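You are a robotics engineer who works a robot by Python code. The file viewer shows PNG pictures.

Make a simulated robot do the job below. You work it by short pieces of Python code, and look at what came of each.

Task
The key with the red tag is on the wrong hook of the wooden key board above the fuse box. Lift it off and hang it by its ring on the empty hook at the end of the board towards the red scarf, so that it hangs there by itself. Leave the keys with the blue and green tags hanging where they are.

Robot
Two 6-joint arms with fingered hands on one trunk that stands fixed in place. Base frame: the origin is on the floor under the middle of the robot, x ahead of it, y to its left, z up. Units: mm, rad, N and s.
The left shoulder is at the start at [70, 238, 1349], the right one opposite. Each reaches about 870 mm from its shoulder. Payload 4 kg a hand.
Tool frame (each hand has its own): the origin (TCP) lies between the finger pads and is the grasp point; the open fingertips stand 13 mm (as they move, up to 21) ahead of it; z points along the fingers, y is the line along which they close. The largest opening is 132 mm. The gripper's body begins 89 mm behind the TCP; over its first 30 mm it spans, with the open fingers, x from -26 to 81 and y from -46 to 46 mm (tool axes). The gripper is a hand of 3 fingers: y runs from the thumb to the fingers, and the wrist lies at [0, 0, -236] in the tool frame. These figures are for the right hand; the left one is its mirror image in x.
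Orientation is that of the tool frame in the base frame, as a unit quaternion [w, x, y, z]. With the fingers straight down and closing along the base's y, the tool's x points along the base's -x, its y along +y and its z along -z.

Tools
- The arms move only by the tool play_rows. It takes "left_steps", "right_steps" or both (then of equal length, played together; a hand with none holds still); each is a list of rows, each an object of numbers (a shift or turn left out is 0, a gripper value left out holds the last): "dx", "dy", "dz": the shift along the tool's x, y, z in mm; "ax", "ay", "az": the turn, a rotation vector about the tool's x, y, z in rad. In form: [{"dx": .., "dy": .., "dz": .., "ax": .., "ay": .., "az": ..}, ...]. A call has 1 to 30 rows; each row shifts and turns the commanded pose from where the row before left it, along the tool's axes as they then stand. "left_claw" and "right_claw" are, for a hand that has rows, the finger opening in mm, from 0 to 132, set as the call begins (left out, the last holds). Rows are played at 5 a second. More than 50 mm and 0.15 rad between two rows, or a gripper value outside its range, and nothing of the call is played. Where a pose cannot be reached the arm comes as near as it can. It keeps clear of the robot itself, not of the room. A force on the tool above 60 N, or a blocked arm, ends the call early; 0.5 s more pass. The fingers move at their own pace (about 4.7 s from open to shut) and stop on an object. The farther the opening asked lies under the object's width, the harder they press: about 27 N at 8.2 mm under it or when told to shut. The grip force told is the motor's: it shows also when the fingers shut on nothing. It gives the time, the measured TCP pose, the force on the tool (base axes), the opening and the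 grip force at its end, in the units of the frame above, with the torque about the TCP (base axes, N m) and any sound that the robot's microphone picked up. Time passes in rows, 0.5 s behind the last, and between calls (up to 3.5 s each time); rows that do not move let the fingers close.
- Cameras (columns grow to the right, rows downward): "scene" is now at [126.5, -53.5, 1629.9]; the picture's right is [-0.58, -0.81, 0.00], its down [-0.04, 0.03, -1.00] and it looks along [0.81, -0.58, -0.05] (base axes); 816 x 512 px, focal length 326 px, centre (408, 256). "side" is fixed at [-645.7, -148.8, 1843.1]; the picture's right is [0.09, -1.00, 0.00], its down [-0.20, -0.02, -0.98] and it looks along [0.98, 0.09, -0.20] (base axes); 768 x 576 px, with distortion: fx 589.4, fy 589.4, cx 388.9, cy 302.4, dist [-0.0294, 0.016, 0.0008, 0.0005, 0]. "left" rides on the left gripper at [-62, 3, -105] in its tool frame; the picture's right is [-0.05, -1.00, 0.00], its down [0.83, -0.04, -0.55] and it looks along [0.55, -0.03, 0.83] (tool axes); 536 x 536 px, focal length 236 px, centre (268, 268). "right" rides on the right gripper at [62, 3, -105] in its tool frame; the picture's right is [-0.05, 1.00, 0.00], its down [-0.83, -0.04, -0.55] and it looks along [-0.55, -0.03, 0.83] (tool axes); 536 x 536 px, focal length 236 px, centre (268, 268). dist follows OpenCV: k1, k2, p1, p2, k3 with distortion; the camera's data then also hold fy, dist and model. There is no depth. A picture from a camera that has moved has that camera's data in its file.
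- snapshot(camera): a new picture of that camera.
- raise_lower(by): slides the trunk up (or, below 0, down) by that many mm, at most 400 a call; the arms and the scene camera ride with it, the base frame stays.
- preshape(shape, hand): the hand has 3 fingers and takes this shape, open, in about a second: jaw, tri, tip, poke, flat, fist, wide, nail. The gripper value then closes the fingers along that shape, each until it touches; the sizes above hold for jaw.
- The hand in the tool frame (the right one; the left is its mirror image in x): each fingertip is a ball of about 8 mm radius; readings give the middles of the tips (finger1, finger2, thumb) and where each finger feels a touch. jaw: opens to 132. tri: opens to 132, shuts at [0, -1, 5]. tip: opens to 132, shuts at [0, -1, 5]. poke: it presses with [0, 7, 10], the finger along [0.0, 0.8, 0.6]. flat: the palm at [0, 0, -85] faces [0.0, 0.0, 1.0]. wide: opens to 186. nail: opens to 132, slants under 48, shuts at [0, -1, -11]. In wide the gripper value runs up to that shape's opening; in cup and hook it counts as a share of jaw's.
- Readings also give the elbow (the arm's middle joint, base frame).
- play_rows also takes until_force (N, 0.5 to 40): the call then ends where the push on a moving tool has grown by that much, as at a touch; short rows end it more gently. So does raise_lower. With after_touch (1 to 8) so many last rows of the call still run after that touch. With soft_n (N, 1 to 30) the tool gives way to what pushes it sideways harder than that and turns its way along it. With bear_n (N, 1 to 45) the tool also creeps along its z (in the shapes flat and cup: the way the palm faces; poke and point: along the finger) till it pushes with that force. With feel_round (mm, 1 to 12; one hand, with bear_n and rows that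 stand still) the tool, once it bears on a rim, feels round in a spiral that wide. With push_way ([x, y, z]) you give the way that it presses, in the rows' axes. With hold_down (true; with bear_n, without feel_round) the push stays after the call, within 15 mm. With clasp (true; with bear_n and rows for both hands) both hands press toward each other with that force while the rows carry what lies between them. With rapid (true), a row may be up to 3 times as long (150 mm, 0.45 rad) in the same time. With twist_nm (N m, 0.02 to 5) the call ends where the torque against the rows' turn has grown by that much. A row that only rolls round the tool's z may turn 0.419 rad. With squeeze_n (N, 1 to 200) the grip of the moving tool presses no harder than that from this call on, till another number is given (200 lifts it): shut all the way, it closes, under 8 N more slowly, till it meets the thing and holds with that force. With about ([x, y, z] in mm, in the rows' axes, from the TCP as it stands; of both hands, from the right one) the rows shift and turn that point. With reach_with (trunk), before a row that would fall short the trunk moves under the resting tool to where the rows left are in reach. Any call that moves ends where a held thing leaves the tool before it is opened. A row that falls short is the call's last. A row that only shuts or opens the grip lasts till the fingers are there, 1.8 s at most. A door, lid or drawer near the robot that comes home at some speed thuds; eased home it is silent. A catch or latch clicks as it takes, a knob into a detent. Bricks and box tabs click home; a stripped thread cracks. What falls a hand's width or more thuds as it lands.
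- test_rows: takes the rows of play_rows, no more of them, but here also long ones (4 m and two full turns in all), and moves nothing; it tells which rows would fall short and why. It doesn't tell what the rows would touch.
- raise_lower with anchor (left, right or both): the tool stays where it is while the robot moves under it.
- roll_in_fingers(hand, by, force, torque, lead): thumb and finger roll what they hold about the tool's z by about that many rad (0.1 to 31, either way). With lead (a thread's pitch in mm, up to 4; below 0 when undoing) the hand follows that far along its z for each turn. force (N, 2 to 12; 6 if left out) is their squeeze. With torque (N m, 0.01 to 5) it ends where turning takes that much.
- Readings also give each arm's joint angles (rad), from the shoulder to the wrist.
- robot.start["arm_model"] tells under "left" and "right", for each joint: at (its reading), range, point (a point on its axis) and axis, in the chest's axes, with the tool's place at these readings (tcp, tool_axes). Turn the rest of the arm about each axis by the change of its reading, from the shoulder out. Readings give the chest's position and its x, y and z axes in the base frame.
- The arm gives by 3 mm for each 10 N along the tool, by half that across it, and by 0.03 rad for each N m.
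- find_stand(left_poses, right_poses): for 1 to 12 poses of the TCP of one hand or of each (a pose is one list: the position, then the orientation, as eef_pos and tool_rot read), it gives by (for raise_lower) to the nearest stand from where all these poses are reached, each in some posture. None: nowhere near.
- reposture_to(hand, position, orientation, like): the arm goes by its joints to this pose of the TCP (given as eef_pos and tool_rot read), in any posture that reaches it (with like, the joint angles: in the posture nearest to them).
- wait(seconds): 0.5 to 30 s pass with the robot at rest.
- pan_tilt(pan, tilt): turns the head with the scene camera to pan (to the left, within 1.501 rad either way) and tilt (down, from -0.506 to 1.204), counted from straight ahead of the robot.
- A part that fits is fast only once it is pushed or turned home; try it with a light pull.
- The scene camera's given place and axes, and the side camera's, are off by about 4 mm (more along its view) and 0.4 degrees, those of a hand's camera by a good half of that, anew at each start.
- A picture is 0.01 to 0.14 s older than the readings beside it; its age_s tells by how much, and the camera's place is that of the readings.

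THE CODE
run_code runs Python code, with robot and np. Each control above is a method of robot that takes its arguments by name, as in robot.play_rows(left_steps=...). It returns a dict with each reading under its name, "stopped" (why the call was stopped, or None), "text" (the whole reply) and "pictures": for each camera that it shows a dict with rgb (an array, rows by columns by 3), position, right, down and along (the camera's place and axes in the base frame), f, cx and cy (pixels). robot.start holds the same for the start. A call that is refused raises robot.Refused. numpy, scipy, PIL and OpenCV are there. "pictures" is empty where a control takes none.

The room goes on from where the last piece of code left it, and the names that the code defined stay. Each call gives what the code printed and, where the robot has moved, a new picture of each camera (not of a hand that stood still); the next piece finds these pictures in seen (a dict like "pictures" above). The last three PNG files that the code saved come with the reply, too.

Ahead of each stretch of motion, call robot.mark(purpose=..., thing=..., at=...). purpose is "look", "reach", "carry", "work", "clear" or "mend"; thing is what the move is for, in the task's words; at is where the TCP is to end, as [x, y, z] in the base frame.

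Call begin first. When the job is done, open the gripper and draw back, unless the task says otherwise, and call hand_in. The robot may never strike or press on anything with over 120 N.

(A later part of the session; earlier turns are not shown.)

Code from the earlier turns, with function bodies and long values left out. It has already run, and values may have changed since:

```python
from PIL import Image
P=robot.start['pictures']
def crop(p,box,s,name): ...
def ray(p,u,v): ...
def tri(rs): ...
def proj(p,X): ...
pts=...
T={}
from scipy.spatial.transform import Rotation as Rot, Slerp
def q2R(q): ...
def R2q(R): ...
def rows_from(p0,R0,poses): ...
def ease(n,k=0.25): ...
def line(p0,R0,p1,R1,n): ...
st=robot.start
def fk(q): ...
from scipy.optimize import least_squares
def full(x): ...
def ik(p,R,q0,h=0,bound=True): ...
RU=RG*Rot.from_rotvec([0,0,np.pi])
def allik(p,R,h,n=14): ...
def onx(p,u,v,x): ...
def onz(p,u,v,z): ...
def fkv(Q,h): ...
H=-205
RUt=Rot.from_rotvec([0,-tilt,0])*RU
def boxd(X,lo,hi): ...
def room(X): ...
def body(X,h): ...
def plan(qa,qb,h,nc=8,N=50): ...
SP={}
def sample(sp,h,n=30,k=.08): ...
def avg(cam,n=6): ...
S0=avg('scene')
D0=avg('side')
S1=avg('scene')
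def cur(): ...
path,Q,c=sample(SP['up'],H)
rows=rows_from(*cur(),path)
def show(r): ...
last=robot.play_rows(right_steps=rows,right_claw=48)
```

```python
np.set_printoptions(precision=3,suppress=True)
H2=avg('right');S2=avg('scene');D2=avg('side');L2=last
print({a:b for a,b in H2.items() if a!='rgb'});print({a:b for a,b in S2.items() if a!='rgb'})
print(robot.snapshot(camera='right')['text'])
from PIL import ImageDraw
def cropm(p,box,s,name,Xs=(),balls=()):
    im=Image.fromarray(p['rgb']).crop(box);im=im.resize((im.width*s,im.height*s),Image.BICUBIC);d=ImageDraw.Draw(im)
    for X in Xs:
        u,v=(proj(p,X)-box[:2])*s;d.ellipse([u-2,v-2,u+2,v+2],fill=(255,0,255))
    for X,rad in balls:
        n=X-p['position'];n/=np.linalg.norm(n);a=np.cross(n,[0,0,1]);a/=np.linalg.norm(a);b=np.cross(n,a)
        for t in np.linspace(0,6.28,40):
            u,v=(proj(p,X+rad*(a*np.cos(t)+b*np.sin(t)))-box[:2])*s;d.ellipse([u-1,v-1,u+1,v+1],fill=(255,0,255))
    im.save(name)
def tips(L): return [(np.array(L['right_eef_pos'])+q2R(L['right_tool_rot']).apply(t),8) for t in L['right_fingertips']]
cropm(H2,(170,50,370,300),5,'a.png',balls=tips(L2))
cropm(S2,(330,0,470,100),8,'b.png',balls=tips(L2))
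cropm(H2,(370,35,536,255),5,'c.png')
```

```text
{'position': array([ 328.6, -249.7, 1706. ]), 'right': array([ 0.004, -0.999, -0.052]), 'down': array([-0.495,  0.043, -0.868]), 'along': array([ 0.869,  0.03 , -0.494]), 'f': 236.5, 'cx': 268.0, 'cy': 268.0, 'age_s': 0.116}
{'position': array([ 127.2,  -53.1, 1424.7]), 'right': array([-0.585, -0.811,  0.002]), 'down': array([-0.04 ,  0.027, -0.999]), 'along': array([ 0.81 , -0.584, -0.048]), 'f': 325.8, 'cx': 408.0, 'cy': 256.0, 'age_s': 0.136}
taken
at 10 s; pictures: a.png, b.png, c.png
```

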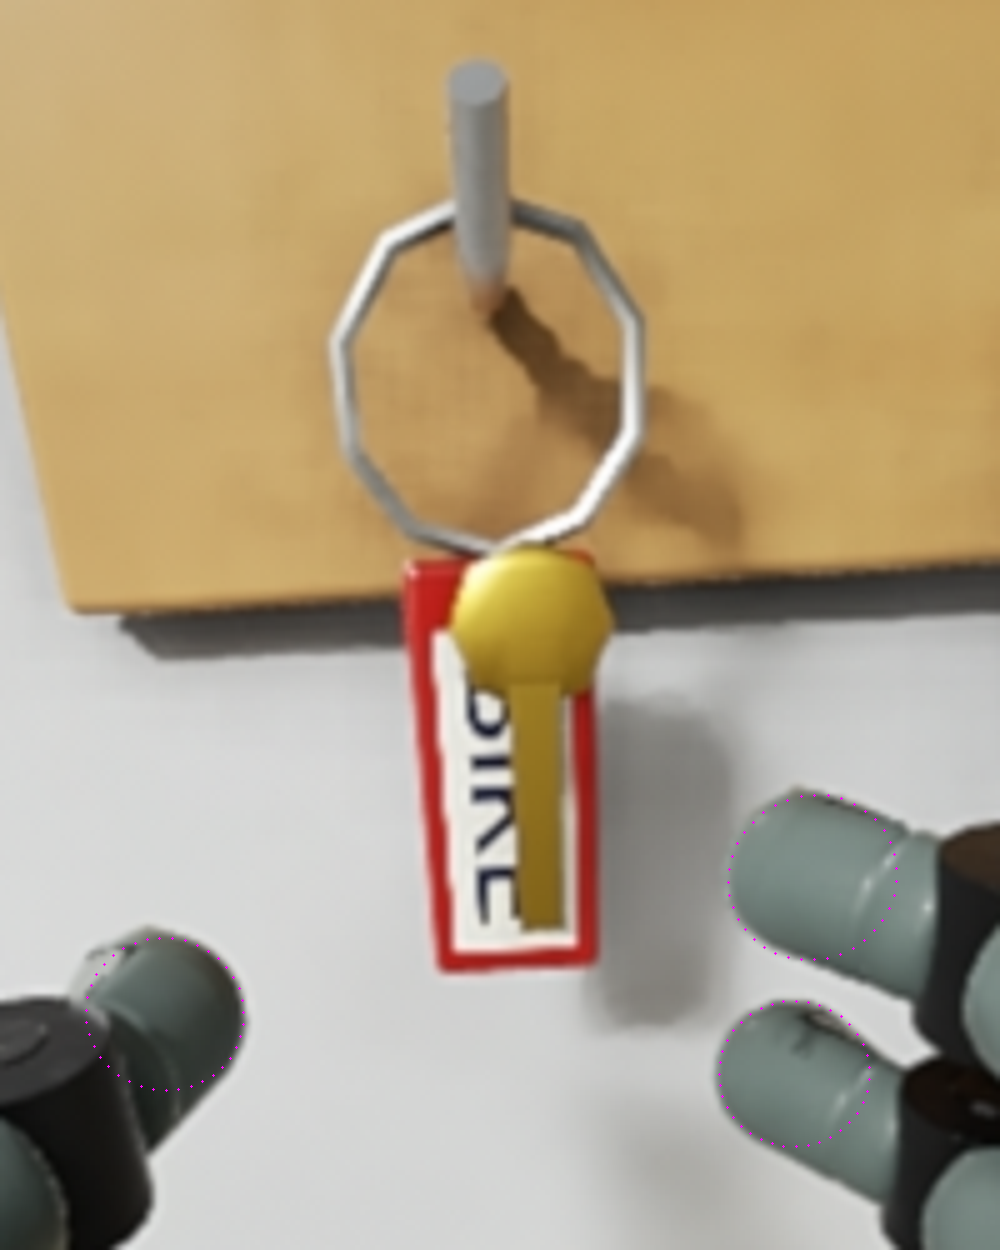

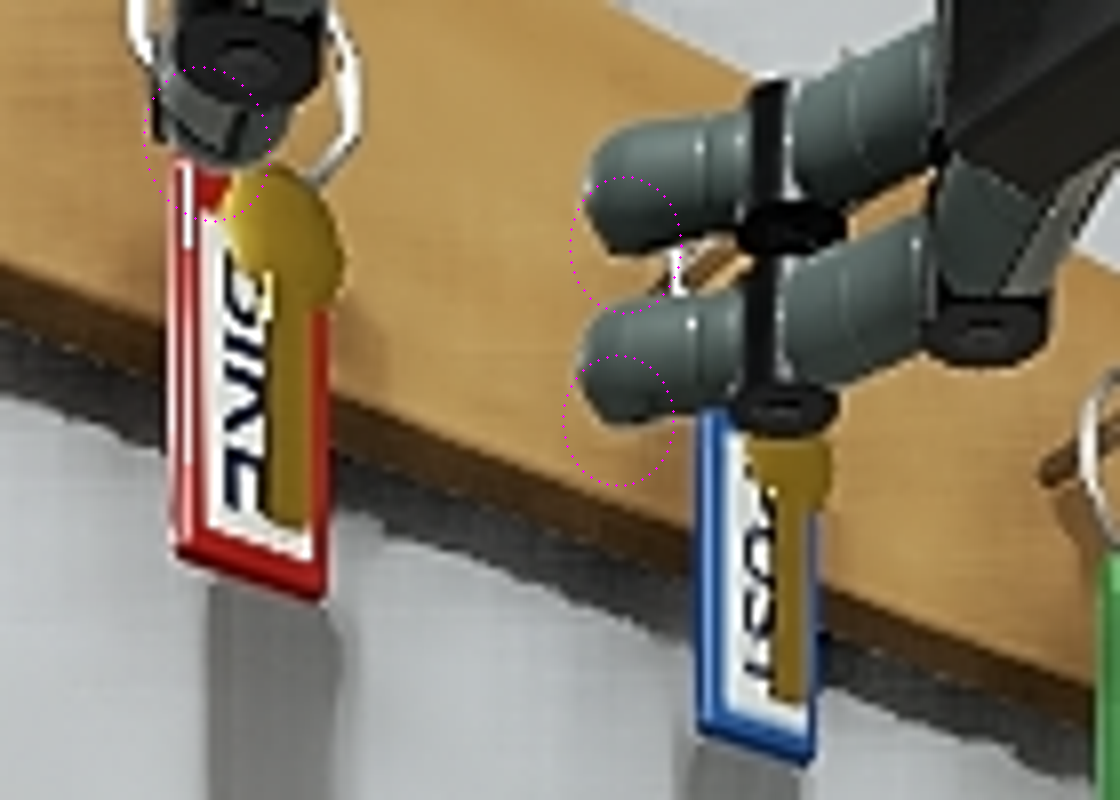

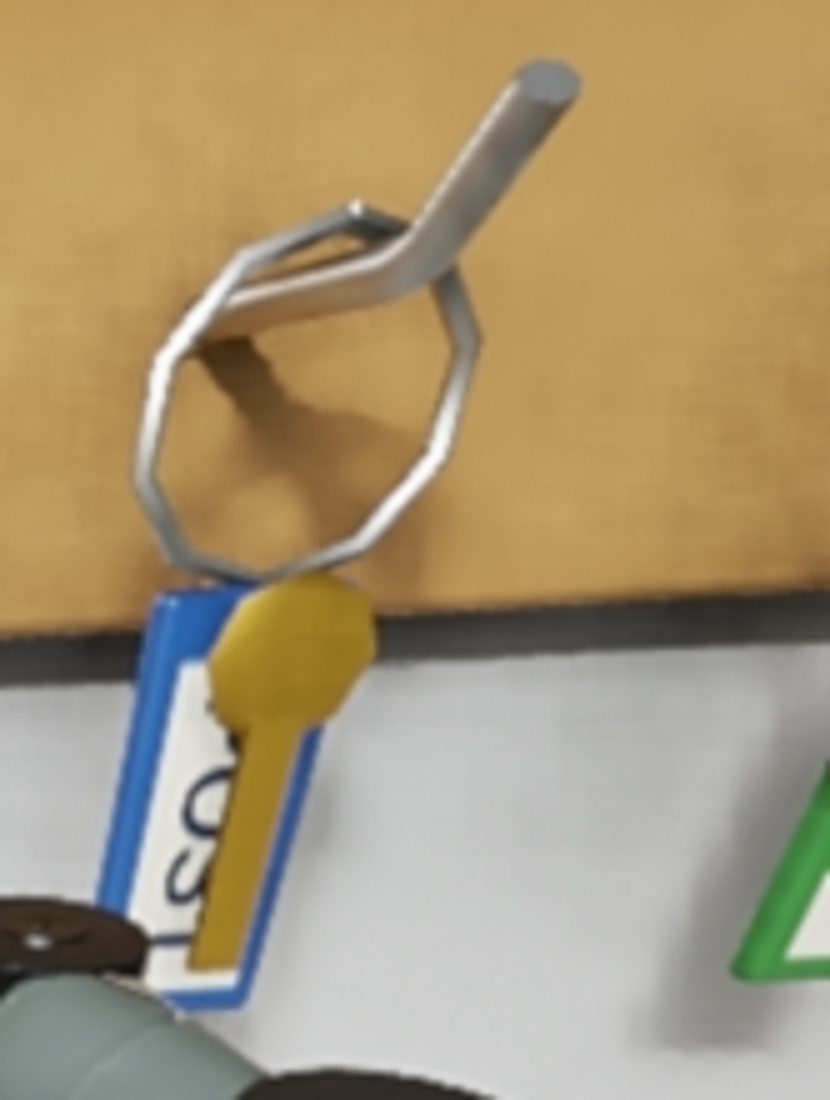

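```python
V={'S0':(S0,'scene'),'S1':(S1,'scene'),'S2':(S2,'scene'),'D':(D0,'side'),'H2':(H2,'hand')}
OB=[];KN={}
def ob(v,x0,y0,s,**kw):
    for k,(a,b) in kw.items(): OB.append((v,k,np.array([x0+a/s,y0+b/s])))
for k in ['tip1','bend1','tip2','bend2','tip3','tip4','bend4','base4','ring1','ring2','ring3','boardTR','boardBR']:
    ob('S0',320,130,6,**{k:pts[k][0]});ob('D',470,220,6,**{k:pts[k][1]})
ob('D',470,220,6,head=(173,297))
ob('S0',335,160,12,labBL=(252,901),labBR=(409,901),labTL=(250,453),head=(370,456),blade=(376,866))
ob('S1',335,0,12,labBL=(228,792),labBR=(398,850),labTL=(226,315),head=(349,362),blade=(354,792))
ob('S1',320,0,6,tip2=(697,47),tip3=(997,210),tip4=(1234,342),bend4=(1198,400),base4=(1074,463),boardBR=(1207,646),bend2=(657,136),ring2=(620,220),ring3=(917,355))
ob('S2',330,0,8,f1_2=(637,190),f2_2=(631,365),th_2=(220,90),labBL=(208,530),labBR=(314,566),labTL=(201,210))
ob('H2',170,50,5,tip1=(478,83),ring1=(490,383),labTL=(433,633),labBL=(454,951),labBR=(575,946),head=(533,624),blade=(543,930),boardBL=(70,612),th_2=(163,1010),f1_2=(814,876),f2_2=(794,1072))
ob('H2',370,35,5,tip2=(549,83),ring2=(310,400),bend2=(405,272))
ob('H2',0,0,1,boardTL=(152,19));ob('S0',0,0,1,boardTL=(298.5,122),boardBL=(299.5,196));ob('D',0,0,1,boardTL=(462,222),boardBL=(461,266))
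for k,(X,_) in zip(['f1_2','f2_2','th_2'],tips(L2)):KN[k]=X
def adj(p,c):
    A=np.array([p['right'],p['down'],p['along']]).T;B=A@Rot.from_rotvec(c[3:]).as_matrix()
    q=dict(p);q['position']=p['position']+A@c[:3];q['right'],q['down'],q['along']=B.T;return q
def bundle():
    names=sorted({k for _,k,_ in OB if k not in KN})
    X0=np.array([tri([ray(V[v][0],*uv) for v,k,uv in OB if k==n])[0] for n in names])
    cams=['scene','side','hand'];sg={'scene':[4,4,6,.007,.007,.007],'side':[4,4,6,.007,.007,.007],'hand':[2,2,3,.004,.004,.004]}
    def un(x): return dict(zip(cams,x[:18].reshape(3,6))),{**dict(zip(names,x[18:].reshape(-1,3))),**KN}
    def f(x):
        C,X=un(x);W={v:adj(p,C[c]) for v,(p,c) in V.items()}
        return np.concatenate([(proj(W[v],X[k])-uv)/.5 for v,k,uv in OB]+[C[c]/sg[c] for c in cams])
    r=least_squares(f,np.r_[np.zeros(18),X0.ravel()],x_scale='jac')
    C,X=un(r.x);sd=np.sqrt(np.diag(np.linalg.inv(r.jac.T@r.jac)))[18:].reshape(-1,3)
    print(C,'rms',np.sqrt(np.mean(r.fun**2))*.5)
    for n,s in zip(names,sd):print(n,X[n].round(1),s.round(1))
    return C,X
C,X=bundle()
```

```text
{'scene': array([-1.392,  2.682,  6.063, -0.001, -0.003,  0.002]), 'side': array([ 0.32 ,  0.002, -4.041,  0.001, -0.   , -0.003]), 'hand': array([ 0.192, -0.49 ,  1.727, -0.006, -0.   ,  0.   ])} rms 0.25594193631028805
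base4 [ 531.9 -548.5 1720.3] [2.  1.5 1. ]
bend1 [ 489.2 -250.1 1720.2] [2.2 1.  0.7]
bend2 [ 490.1 -349.4 1720. ] [1.1 0.8 0.4]
bend4 [ 487.8 -548.6 1720. ] [1.8 1.5 0.9]
blade [ 498.2 -253.4 1636.6] [0.8 0.4 0.4]
boardBL [ 531.7 -180.7 1680.8] [1.3 0.5 0.4]
boardBR [ 533.7 -617.8 1681.7] [2.3 1.8 1.1]
boardTL [ 531.9 -181.2 1768.9] [1.2 0.5 0.5]
boardTR [ 534.  -616.3 1769.9] [2.7 2.1 1.1]
head [ 499.4 -253.6 1680.1] [0.8 0.4 0.3]
labBL [ 499.9 -239.9 1632.9] [0.6 0.4 0.4]
labBR [ 499.8 -258.6 1632.9] [0.7 0.4 0.4]
labTL [ 499.9 -240.  1679.5] [0.7 0.3 0.3]
ring1 [ 503.7 -249.3 1708.3] [1.5 0.4 0.3]
ring2 [ 504.1 -350.4 1708.9] [1.2 0.7 0.4]
ring3 [ 503.3 -449.1 1708.2] [1.5 1.2 0.8]
tip1 [ 477.1 -249.5 1732.6] [1.3 0.3 0.4]
tip2 [ 476.4 -349.4 1732.5] [1.1 0.8 0.5]
tip3 [ 476.9 -449.3 1732.6] [1.4 1.1 0.8]
tip4 [ 477.3 -549.7 1732.5] [1.7 1.5 0.9]
at 10 s; pictures: none, as the robot has not moved
```

```python
G=np.array([498.3,-250.0,1652.])
robot.mark(purpose='reach',thing='key with the red tag',at=G.tolist())
rows=rows_from(*cur(),line(*cur(),G,RU,7))
last=robot.play_rows(right_steps=rows);show(last)
print((cur()[1]*RU.inv()).as_rotvec())
H3=avg('right');S3=avg('scene');L3=last
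print(H3['position'],last['pictures']['right']['position'])
cropm(adj(H3,C['hand']),(150,10,410,410),3,'a.png',Xs=[X[k] for k in ['labBL','labBR','labTL','head','blade','ring1','tip1']],balls=tips(L3))
cropm(adj(S3,C['scene']),(310,0,450,100),8,'b.png',Xs=[X[k] for k in ['labBL','labBR','labTL']],balls=tips(L3))
```

```text
stopped: None
t: 11.7
right_eef_pos: [498.4, -250.7, 1652.4]
right_tool_rot: [-0.001, 0.707, -0.003, 0.707]
right_contact_force: [-0.1, -0.1, 0.0]
right_wrist_torque: [0.02, 0.01, -0.02]
right_gripper_width: 48.2
right_grip_force: 0.1
right_shape: jaw
right_fingertips: [[12.1, 31.8, 4.4], [-11.3, 32.2, 5.0], [0.6, -34.6, 3.8]]
right_joint angles: [2.149, 0.031, 0.0, 1.29, 0.028, -1.864, 1.566]
right_elbow: [323.7, -247.5, 1342.6]
right joints allow a turn about the tool's z of: [1.396, -4.538]
trunk travel left (down, up): [-589.0, 351.0]
chest position: [3.0, 1.4, 1142.9]
head pan, tilt: [-0.625, 0.047]
[ 0.006 -0.    -0.003]
Traceback (most recent call last):
  File "code15", line 8, in <module>
    print(H3['position'],last['pictures']['right']['position'])
                         ~~~~~~~~~~~~~~~~^^^^^^^^^
KeyError: 'right'
at 12 s; pictures: scene, right, side
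```

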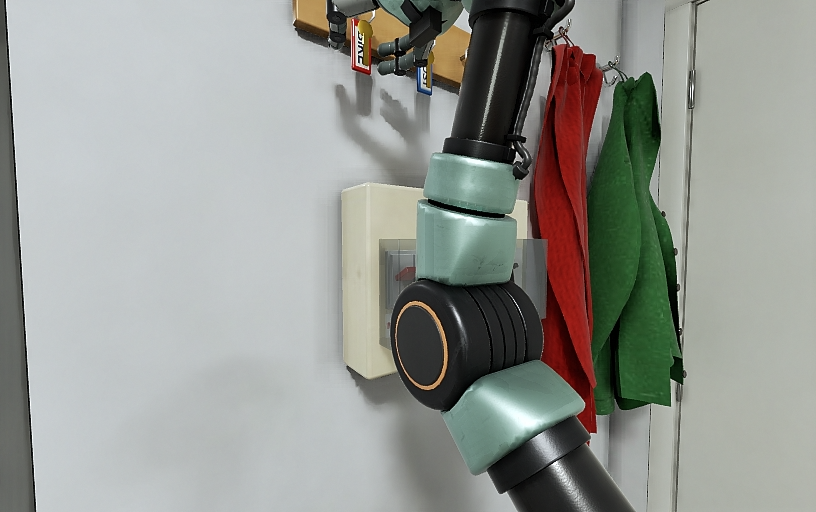

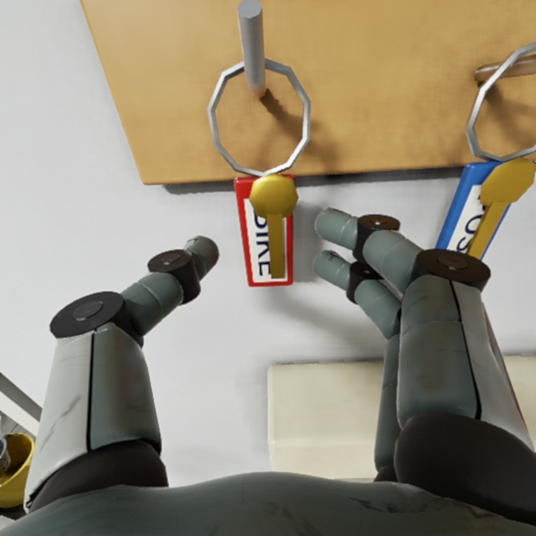

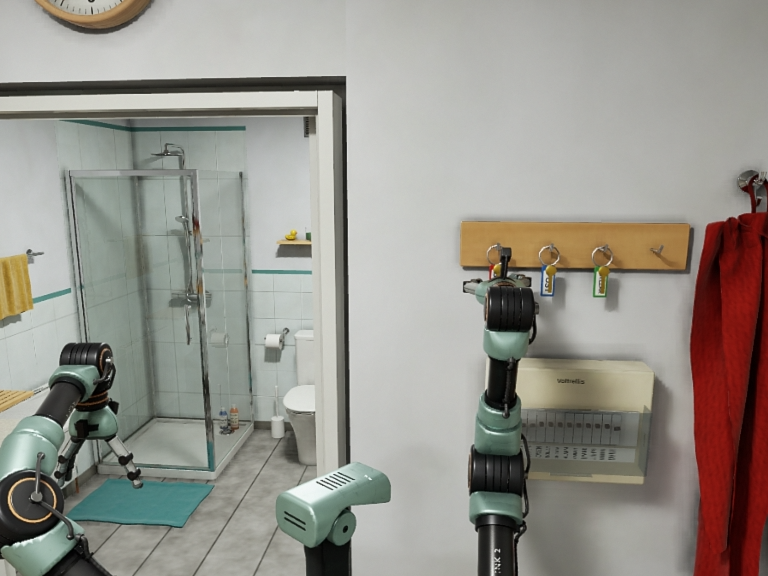

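```python
cropm(adj(H3,C['hand']),(170,0,370,300),4,'a.png',Xs=[X[k] for k in ['labBL','labBR','labTL','head','blade','ring1','tip1']],balls=tips(L3))
cropm(adj(S3,C['scene']),(310,0,450,100),8,'b.png',Xs=[X[k] for k in ['labBL','labBR','labTL']],balls=tips(L3))
print(tips(L3))
```

```text
[(array([ 502.71, -282.58, 1664.32]), 8), (array([ 503.309, -282.85 , 1640.918]), 8), (array([ 502.298, -216.115, 1653.196]), 8)]
at 12 s; pictures: a.png, b.png
```

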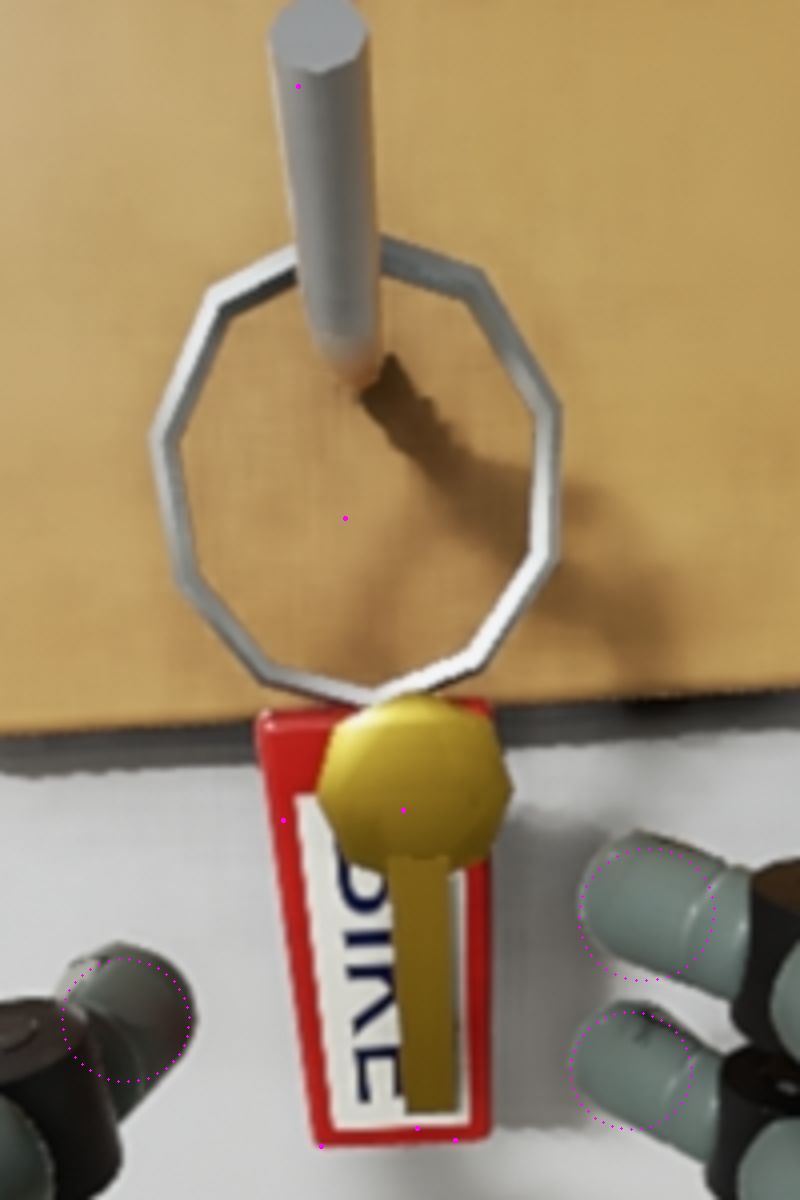

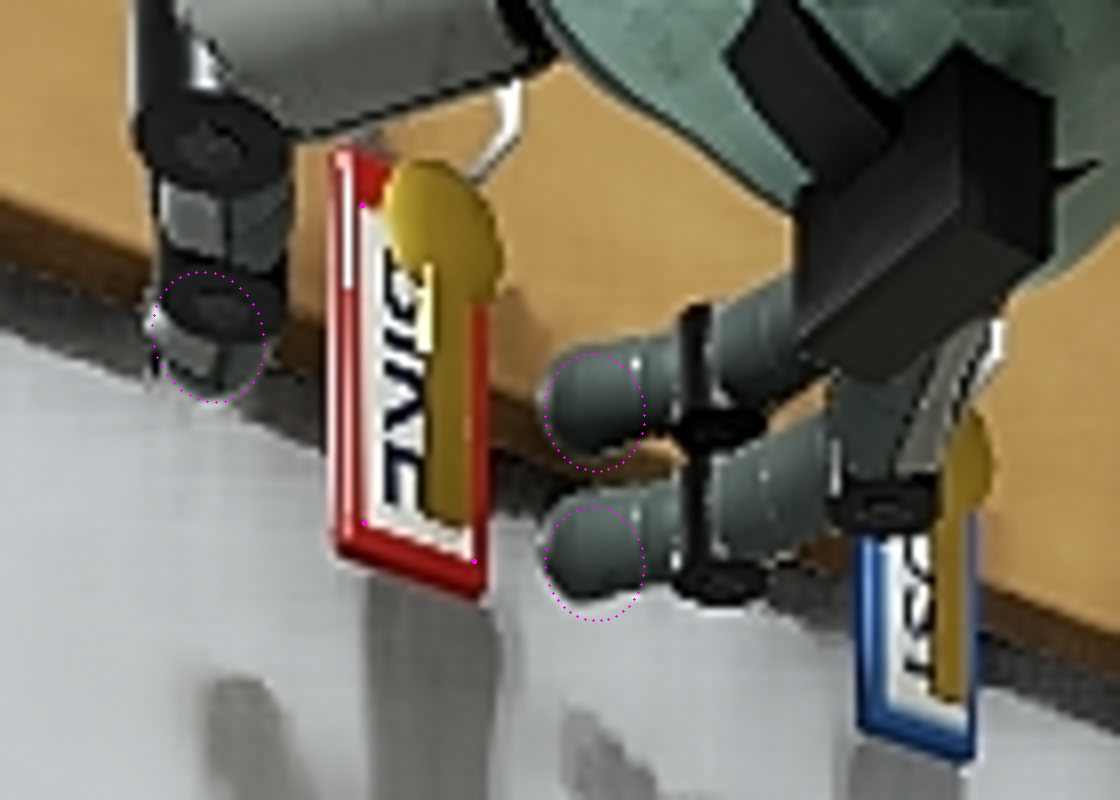

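```python
def relcam(p,L):
    R=q2R(L['right_tool_rot']);A=np.array([p['right'],p['down'],p['along']]).T
    return R.inv().apply(p['position']-np.array(L['right_eef_pos'])),R.inv()*Rot.from_matrix(A)
rc=[relcam(p,L) for p,L in [(P['right'],st),(H2,L2),(H3,L3)]]
for a,b in rc:print(a,b.as_rotvec())
mp=np.mean([a for a,b in rc],0);mR=Rot.concatenate([b for a,b in rc]).mean()
V['H3']=(H3,'hand');V['S3']=(S3,'scene')
ob('H3',170,0,4,tip1=(319,34),ring1=(358,483),labTL=(297,796),labBL=(335,1130),labBR=(469,1123),head=(416,789),blade=(429,1112),th_3=(130,1008),f1_3=(650,901),f2_3=(635,1058))
ob('H3',0,0,1,boardBL=(143,184.5))
ob('S3',310,0,8,f1_3=(591,397),f2_3=(592,546),th_3=(205,328),labBL=(365,525),labBR=(473,563),labTL=(362,207))
LS={'2':L2,'3':L3}
def mkcam(tp,tR,c,p):
    A=(tR*mR).as_matrix();q=dict(p);q['position']=tp+tR.apply(mp);q['right'],q['down'],q['along']=A.T;return adj(q,c)
def bundle2(verbose=True):
    names=sorted({k for _,k,_ in OB if k[:3] not in('f1_','f2_','th_')})
    X0=np.array([tri([ray(V[v][0],*uv) for v,k,uv in OB if k==n])[0] for n in names])
    cams=['scene','side','hand'];sg={'scene':[4,4,6,.007,.007,.007],'side':[4,4,6,.007,.007,.007],'hand':[2,2,3,.004,.004,.004]}
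    vs=[v for v in V if v!='D'];nv=len(vs)
    def un(x):
        C=dict(zip(cams,x[:18].reshape(3,6)));N=dict(zip(vs,x[18:18+6*nv].reshape(-1,6)));X=dict(zip(names,x[18+6*nv:].reshape(-1,3)));W={};TP={};ex=[]
        for v,(p,c) in V.items():
            if c=='side':W[v]=adj(p,C[c])
            elif c=='scene':W[v]=adj(p,C[c]+N[v]);ex.append(N[v]/[.6,.6,.6,.0015,.0015,.0015])
            else:
                L=LS[v[1:]];tp=np.array(L['right_eef_pos'])+N[v][:3];tR=Rot.from_rotvec(N[v][3:])*q2R(L['right_tool_rot'])
                W[v]=mkcam(tp,tR,C[c],p);TP[v]=(tp,tR);ex.append(N[v]/[.8,.8,.8,.002,.002,.002]);ex.append((tp+tR.apply(mp)-p['position'])/1.0)
                for k,t in zip(['f1_','f2_','th_'],L['right_fingertips']):X[k+v[1:]]=tp+tR.apply(t)
        return C,X,W,TP,ex
    def f(x):
        C,X,W,TP,ex=un(x)
        return np.concatenate([(proj(W[v],X[k])-uv)/.5 for v,k,uv in OB]+[C[c]/sg[c] for c in cams]+ex)
    r=least_squares(f,np.r_[np.zeros(18+6*nv),X0.ravel()],x_scale='jac')
    C,X,W,TP,_=un(r.x)
    print(C,'rms',np.sqrt(np.mean(r.fun**2)))
    for n in X:print(n,X[n].round(1))
    for v in TP:print(v,TP[v][0])
    return C,X,W,TP
C,X,W,TP=bundle2()
```

```text
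[  61.315    3.878 -103.478] [-0.454 -0.476  1.569]
[  61.25     2.631 -103.958] [-0.454 -0.477  1.573]
[  63.018    3.238 -104.191] [-0.45  -0.476  1.568]
{'scene': array([ 0.404,  3.942,  3.547, -0.002, -0.007,  0.002]), 'side': array([ -0.777,   0.42 , -12.146,   0.002,  -0.   ,  -0.002]), 'hand': array([-0.407,  0.513,  1.833, -0.003, -0.   ,  0.002])} rms 0.5044615896554386
base4 [ 534.8 -552.1 1720.8]
bend1 [ 490.6 -250.8 1720.9]
bend2 [ 492.  -351.2 1720.7]
bend4 [ 490.2 -552.2 1720.5]
blade [ 499.3 -253.9 1636.4]
boardBL [ 533.6 -180.5 1681.3]
boardBR [ 536.9 -622.1 1681.9]
boardTL [ 533.6 -181.  1770.1]
boardTR [ 537.  -620.5 1771. ]
head [ 500.5 -254.1 1680.2]
labBL [ 501.2 -240.5 1632.7]
labBR [ 501.4 -259.4 1632.6]
labTL [ 501.5 -240.6 1679.8]
ring1 [ 505.5 -249.7 1709.1]
ring2 [ 506.1 -352.2 1709.5]
ring3 [ 505.5 -451.7 1708.7]
tip1 [ 477.8 -249.9 1733.2]
tip2 [ 478.1 -351.2 1733.3]
tip3 [ 478.9 -451.9 1733.3]
tip4 [ 479.6 -553.3 1733.1]
f1_2 [ 440.4 -279.2 1665. ]
f2_2 [ 442.7 -279.6 1641.7]
th_2 [ 440.6 -212.8 1653.4]
f1_3 [ 502.5 -282.  1664.4]
f2_3 [ 503.1 -282.3 1641. ]
th_3 [ 502.1 -215.5 1653.3]
H2 [ 436.906 -247.381 1652.564]
H3 [ 498.152 -250.102 1652.503]
at 12 s; pictures: none, as the robot has not moved
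```

```python
robot.mark(purpose='reach',thing='key with the red tag',at=[500.4,-250.7,1652.4])
last=robot.play_rows(right_steps=[{'dz':1.2,'dy':.3},{'dz':0.9,'dy':.2}]+[{'dz':0}]*5,right_claw=0,squeeze_n=12);show(last)
H4=avg('right');S4=avg('scene');L4=last
cropm(H4,(170,0,370,300),4,'a.png')
cropm(S4,(310,0,450,100),8,'b.png')
```

```text
stopped: None
t: 13.5
right_eef_pos: [499.4, -251.0, 1652.2]
right_tool_rot: [-0.001, 0.706, -0.001, 0.708]
right_contact_force: [0.3, 1.6, -0.2]
right_mean force: [-0.17, 0.0, -0.14]
right_wrist_torque: [0.01, 0.0, 0.0]
right_gripper_width: 23.0
right_grip_force: 12.2
right_shape: jaw
right_fingertips: [[11.6, 18.2, 5.3], [-11.5, 18.2, 4.2], [-0.3, -19.9, 4.8]]
right_touch: [[10.1, 11.5, 4.6], [-11.6, 11.4, 4.3], [-0.2, -13.5, 4.0]]
right_joint angles: [2.143, 0.033, 0.0, 1.29, 0.03, -1.861, 1.564]
right_elbow: [323.5, -248.4, 1342.5]
right joints allow a turn about the tool's z of: [1.396, -4.538]
trunk travel left (down, up): [-589.0, 351.0]
chest position: [2.9, 1.4, 1142.9]
head pan, tilt: [-0.625, 0.047]
at 14 s; pictures: scene, right, side, a.png, b.png
```

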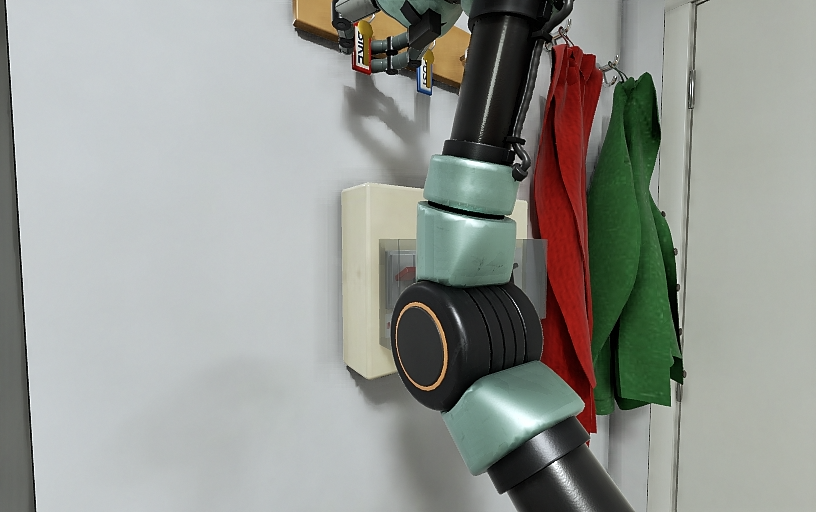

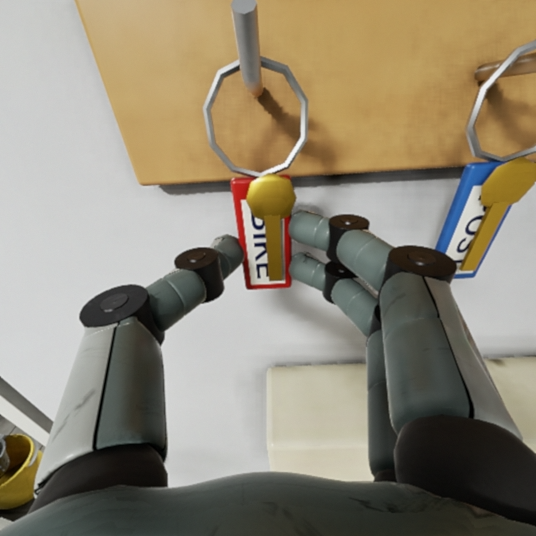

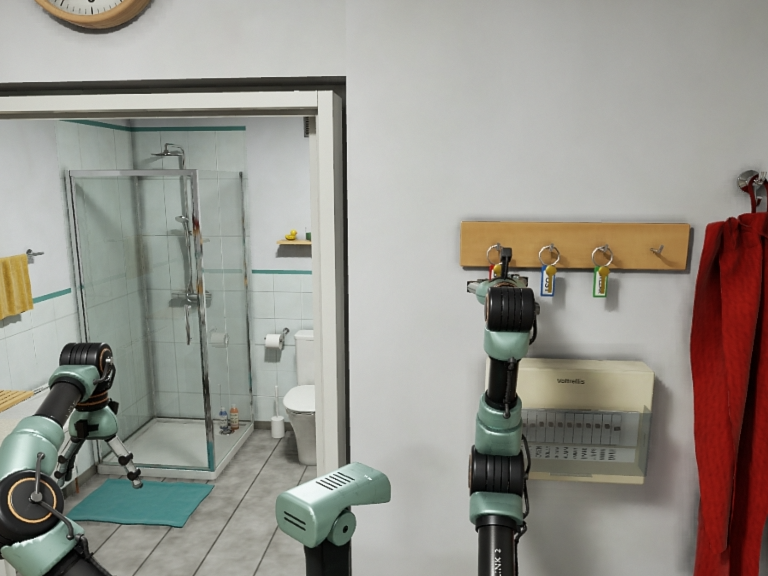

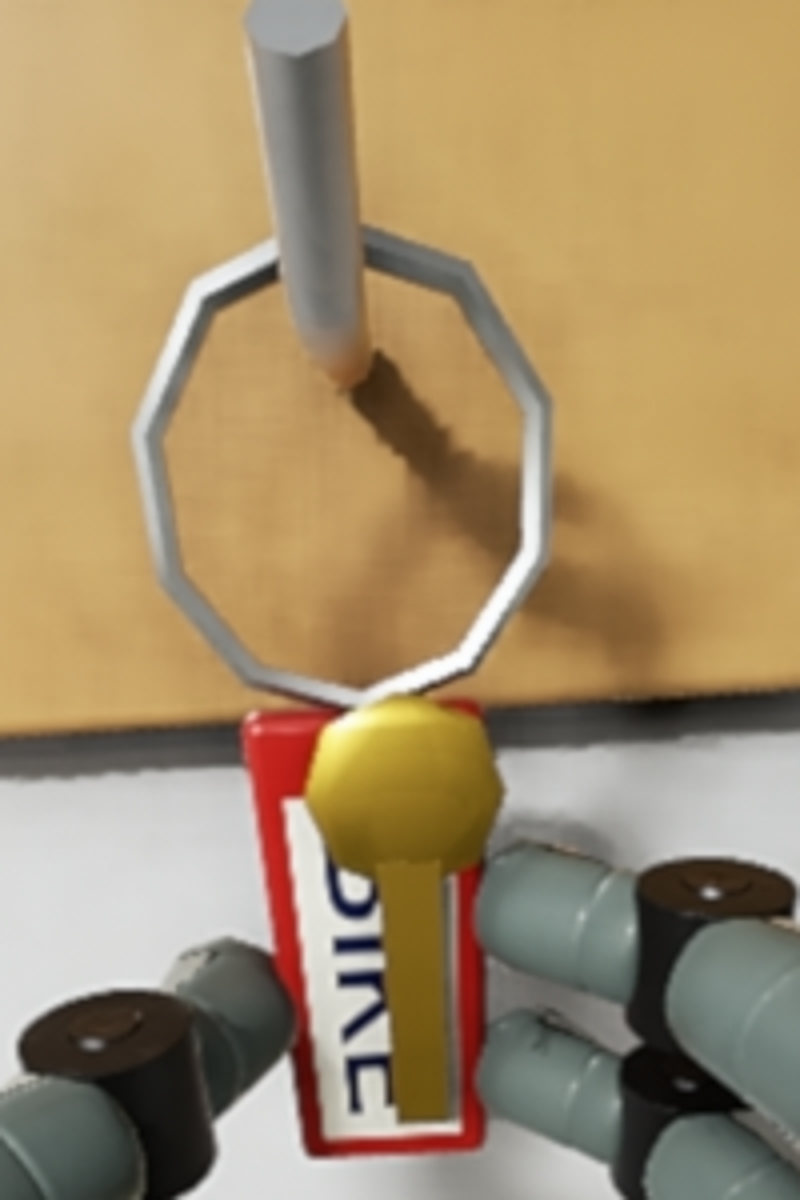

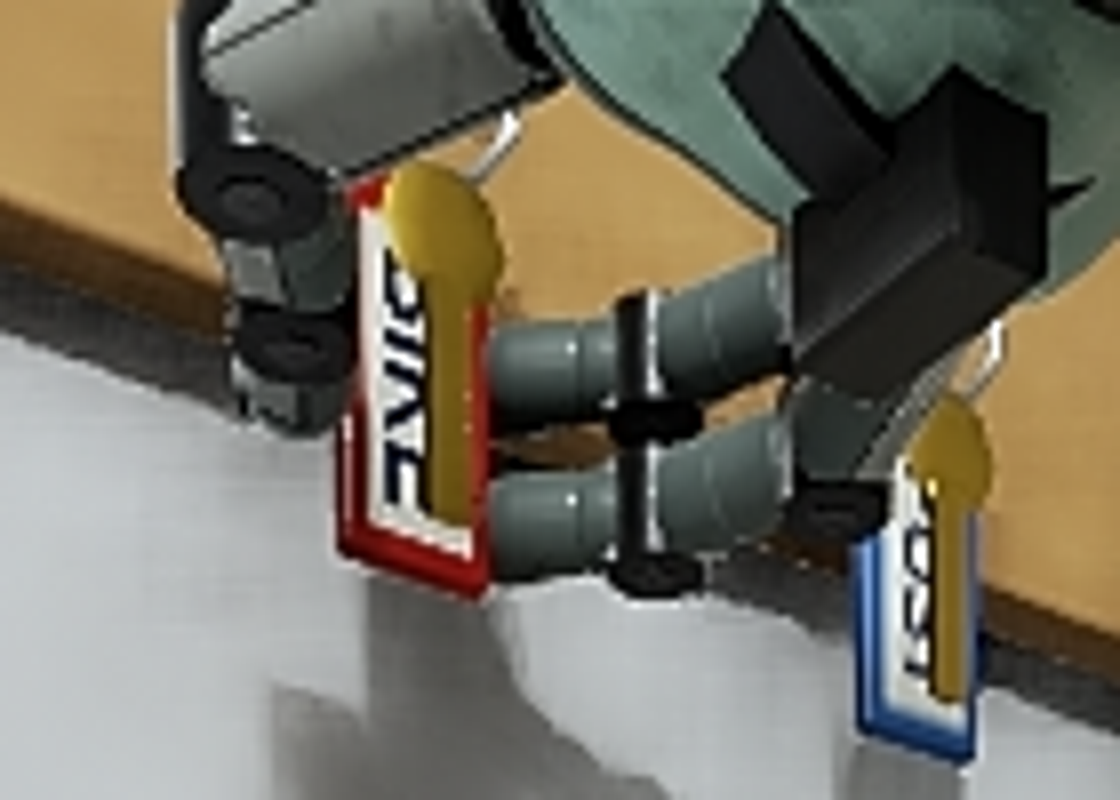

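```python
from scipy.interpolate import PchipInterpolator
RT=np.array([56.6,-1.0,5.3])
def Rtilt(deg): return Rot.from_rotvec([0,-np.radians(deg),0])*RU
def ringpath(way,R1,n,k=.2):
    p,R=cur();w=np.array([p+R.apply(RT)]+way,float)
    c=np.r_[0,np.cumsum(np.linalg.norm(np.diff(w,axis=0),axis=1))];f=PchipInterpolator(c/c[-1],w)
    sl=Slerp([0,1],Rot.concatenate([R,R1]))
    return [(f(s)-sl(s).apply(RT),sl(s)) for s in ease(n,k)]
path=ringpath([[502,-250,1718],[491,-250,1722],[478,-250,1733],[465,-250,1736],[452,-250,1736]],Rtilt(2),13)
for p,R in path:print(p.round(1))
q=np.array(last['right_joint angles'])
for rp,t in [([452,-250,1736],2),([450,-400,1735],3),([452,-552,1734],4),([478,-552,1733],4),([491,-552,1722],4),([506,-552,1718],4),([506,-552,1710],0),([506,-552,1710],2)]:
    R=Rtilt(t);q,e=ik(np.array(rp)-R.apply(RT),R,q,H,False);print(rp,t,q,round(e,1))
robot.mark(purpose='carry',thing='key with the red tag',at=path[-1][0].round(1).tolist())
last=robot.play_rows(right_steps=rows_from(*cur(),path));show(last)
H5=avg('right');L5=last
cropm(H5,(170,0,370,300),4,'a.png')
```

```text
[ 499.4 -251.  1653.7]
[ 498.8 -250.9 1657.6]
[ 496.6 -250.9 1661.9]
[ 490.8 -250.9 1663.9]
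[ 485.  -250.9 1666.3]
[ 480.6 -250.9 1670.6]
[ 476.2 -250.9 1675. ]
[ 471.  -250.9 1677.4]
[ 465.1 -251.  1678.9]
[ 459.1 -251.  1679.3]
[ 453.3 -251.  1679.3]
[ 449.8 -251.  1679.3]
[ 448.7 -251.  1679.2]
[452, -250, 1736] 2 [ 2.243  0.032  0.     1.279  0.027 -1.917  1.561] 0.0
[450, -400, 1735] 3 [ 2.272  0.353  0.     1.158  0.288 -1.829  1.427] 0.0
[452, -552, 1734] 4 [ 2.498  0.563  0.     0.637  0.356 -1.577  1.127] 0.0
[478, -552, 1733] 4 [ 2.505  0.549  0.     0.548  0.346 -1.495  1.107] 0.0
[491, -552, 1722] 4 [ 2.426  0.562  0.     0.631  0.387 -1.506  1.125] 0.0
[506, -552, 1718] 4 [ 2.409  0.558  0.     0.611  0.392 -1.471  1.119] 0.0
[506, -552, 1710] 0 [ 2.479  0.545  0.     0.517  0.325 -1.504  1.102] 0.0
[506, -552, 1710] 2 [ 2.409  0.56   0.     0.619  0.378 -1.51   1.122] 0.0
stopped: None
t: 16.3
right_eef_pos: [450.3, -250.7, 1679.9]
right_tool_rot: [0.001, 0.696, 0.0, 0.718]
right_contact_force: [-0.1, -0.1, 0.4]
right_wrist_torque: [0.01, -0.02, -0.01]
right_gripper_width: 21.7
right_grip_force: 11.8
right_shape: jaw
right_fingertips: [[11.6, 18.2, 5.3], [-11.5, 18.2, 4.2], [-0.3, -19.9, 4.8]]
right_touch: [[10.6, 12.7, 5.5], [-12.5, 12.9, 4.4], [-0.4, -13.6, 4.1]]
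right_joint angles: [2.253, 0.031, 0.0, 1.267, 0.028, -1.918, 1.559]
right_elbow: [300.1, -249.1, 1368.5]
right joints allow a turn about the tool's z of: [1.396, -4.538]
trunk travel left (down, up): [-589.0, 351.0]
chest position: [2.5, 1.4, 1142.9]
head pan, tilt: [-0.625, 0.047]
at 16 s; pictures: scene, right, side, a.png
```

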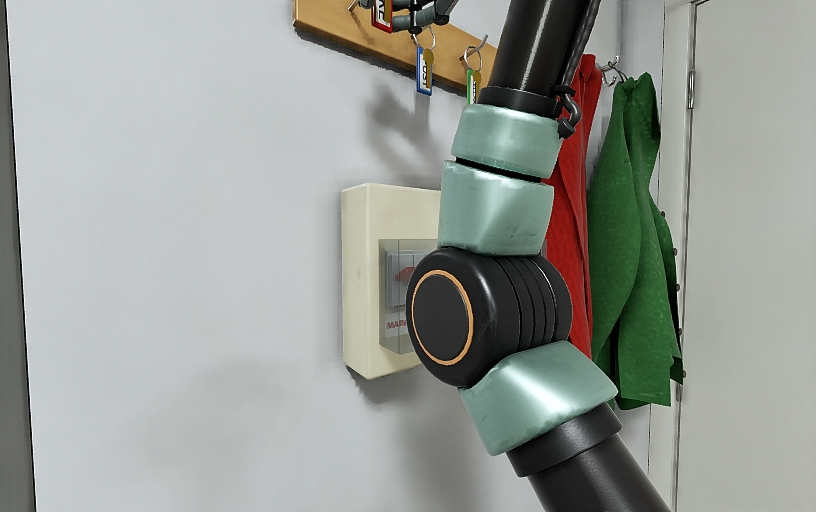

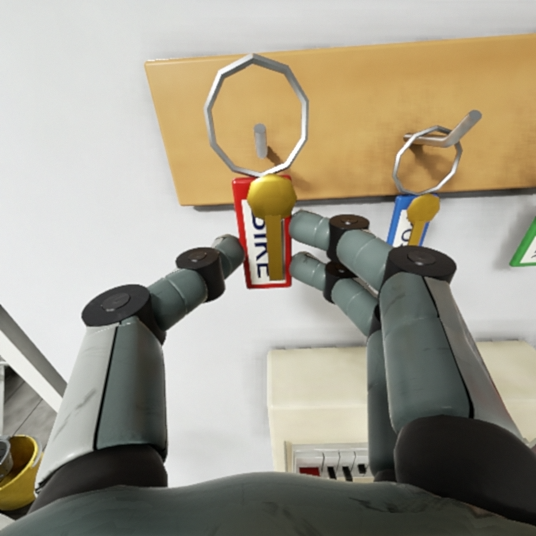

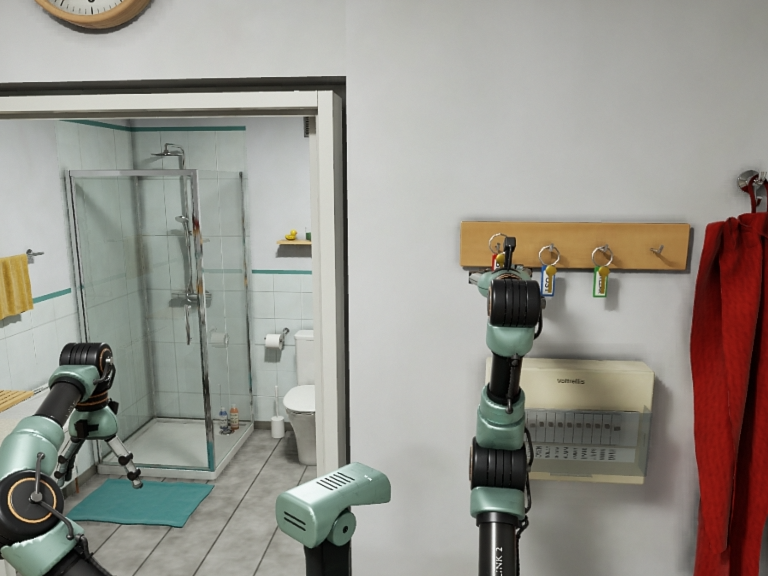

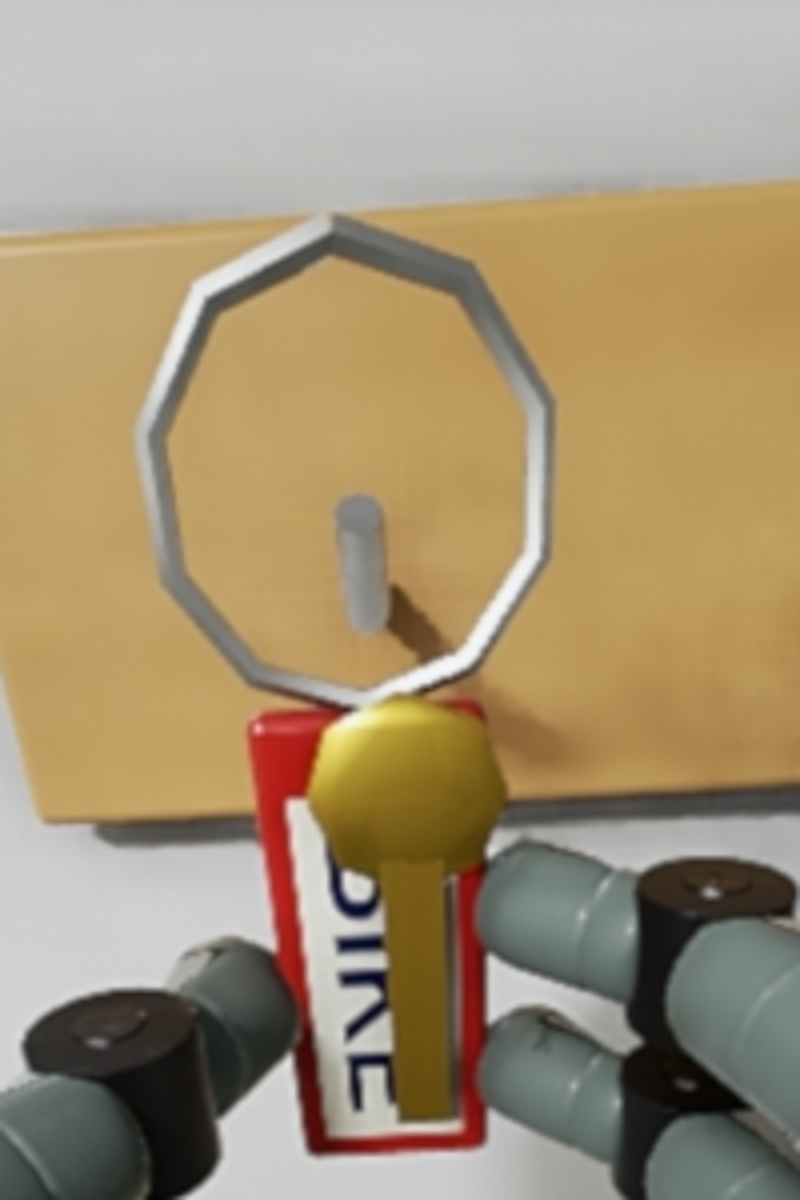

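```python
path=ringpath([[450,-400,1735],[454,-551,1734]],Rtilt(4),15,k=.3)
rows=rows_from(*cur(),path)
t=robot.test_rows(right_steps=rows)['text'];print(t)
assert 'every row is in reach' in t
robot.mark(purpose='carry',thing='key with the red tag',at=path[-1][0].round(1).tolist())
last=robot.play_rows(right_steps=rows);show(last)
H6=avg('right');S6=avg('scene');L6=last
cropm(mkcam(*cur(),C['hand'],H6),(170,0,370,300),4,'a.png',Xs=[X['tip4'],X['bend4'],X['base4'],cur()[0]+cur()[1].apply(RT)])
cropm(adj(S6,C['scene']),(450,20,590,130),8,'b.png',Xs=[X['tip4'],X['bend4'],X['base4'],cur()[0]+cur()[1].apply(RT)])
```

```text
every row is in reach
right fingertips at the last pose, as now bent (base frame): [[457.0, -569.0, 1689.0], [458.0, -569.0, 1665.0], [456.0, -531.0, 1677.0]]
stopped: None
t: 20.2
right_eef_pos: [455.0, -550.5, 1676.7]
right_tool_rot: [-0.002, 0.68, 0.0, 0.733]
right_contact_force: [0.4, -0.8, -0.4]
right_wrist_torque: [0.0, -0.01, 0.0]
right_gripper_width: 21.7
right_grip_force: 11.8
right_shape: jaw
right_fingertips: [[11.6, 18.2, 5.3], [-11.5, 18.2, 4.2], [-0.3, -19.9, 4.8]]
right_touch: [[10.4, 12.5, 4.9], [-11.9, 13.2, 4.1], [0.0, -13.1, 4.0]]
right_joint angles: [2.496, 0.559, 0.0, 0.642, 0.36, -1.574, 1.134]
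right_elbow: [209.4, -408.3, 1379.8]
right joints allow a turn about the tool's z of: [1.745, -4.014]
trunk travel left (down, up): [-589.0, 351.0]
chest position: [1.2, -0.5, 1143.2]
head pan, tilt: [-0.625, 0.047]
at 20 s; pictures: scene, right, side, a.png, b.png
```

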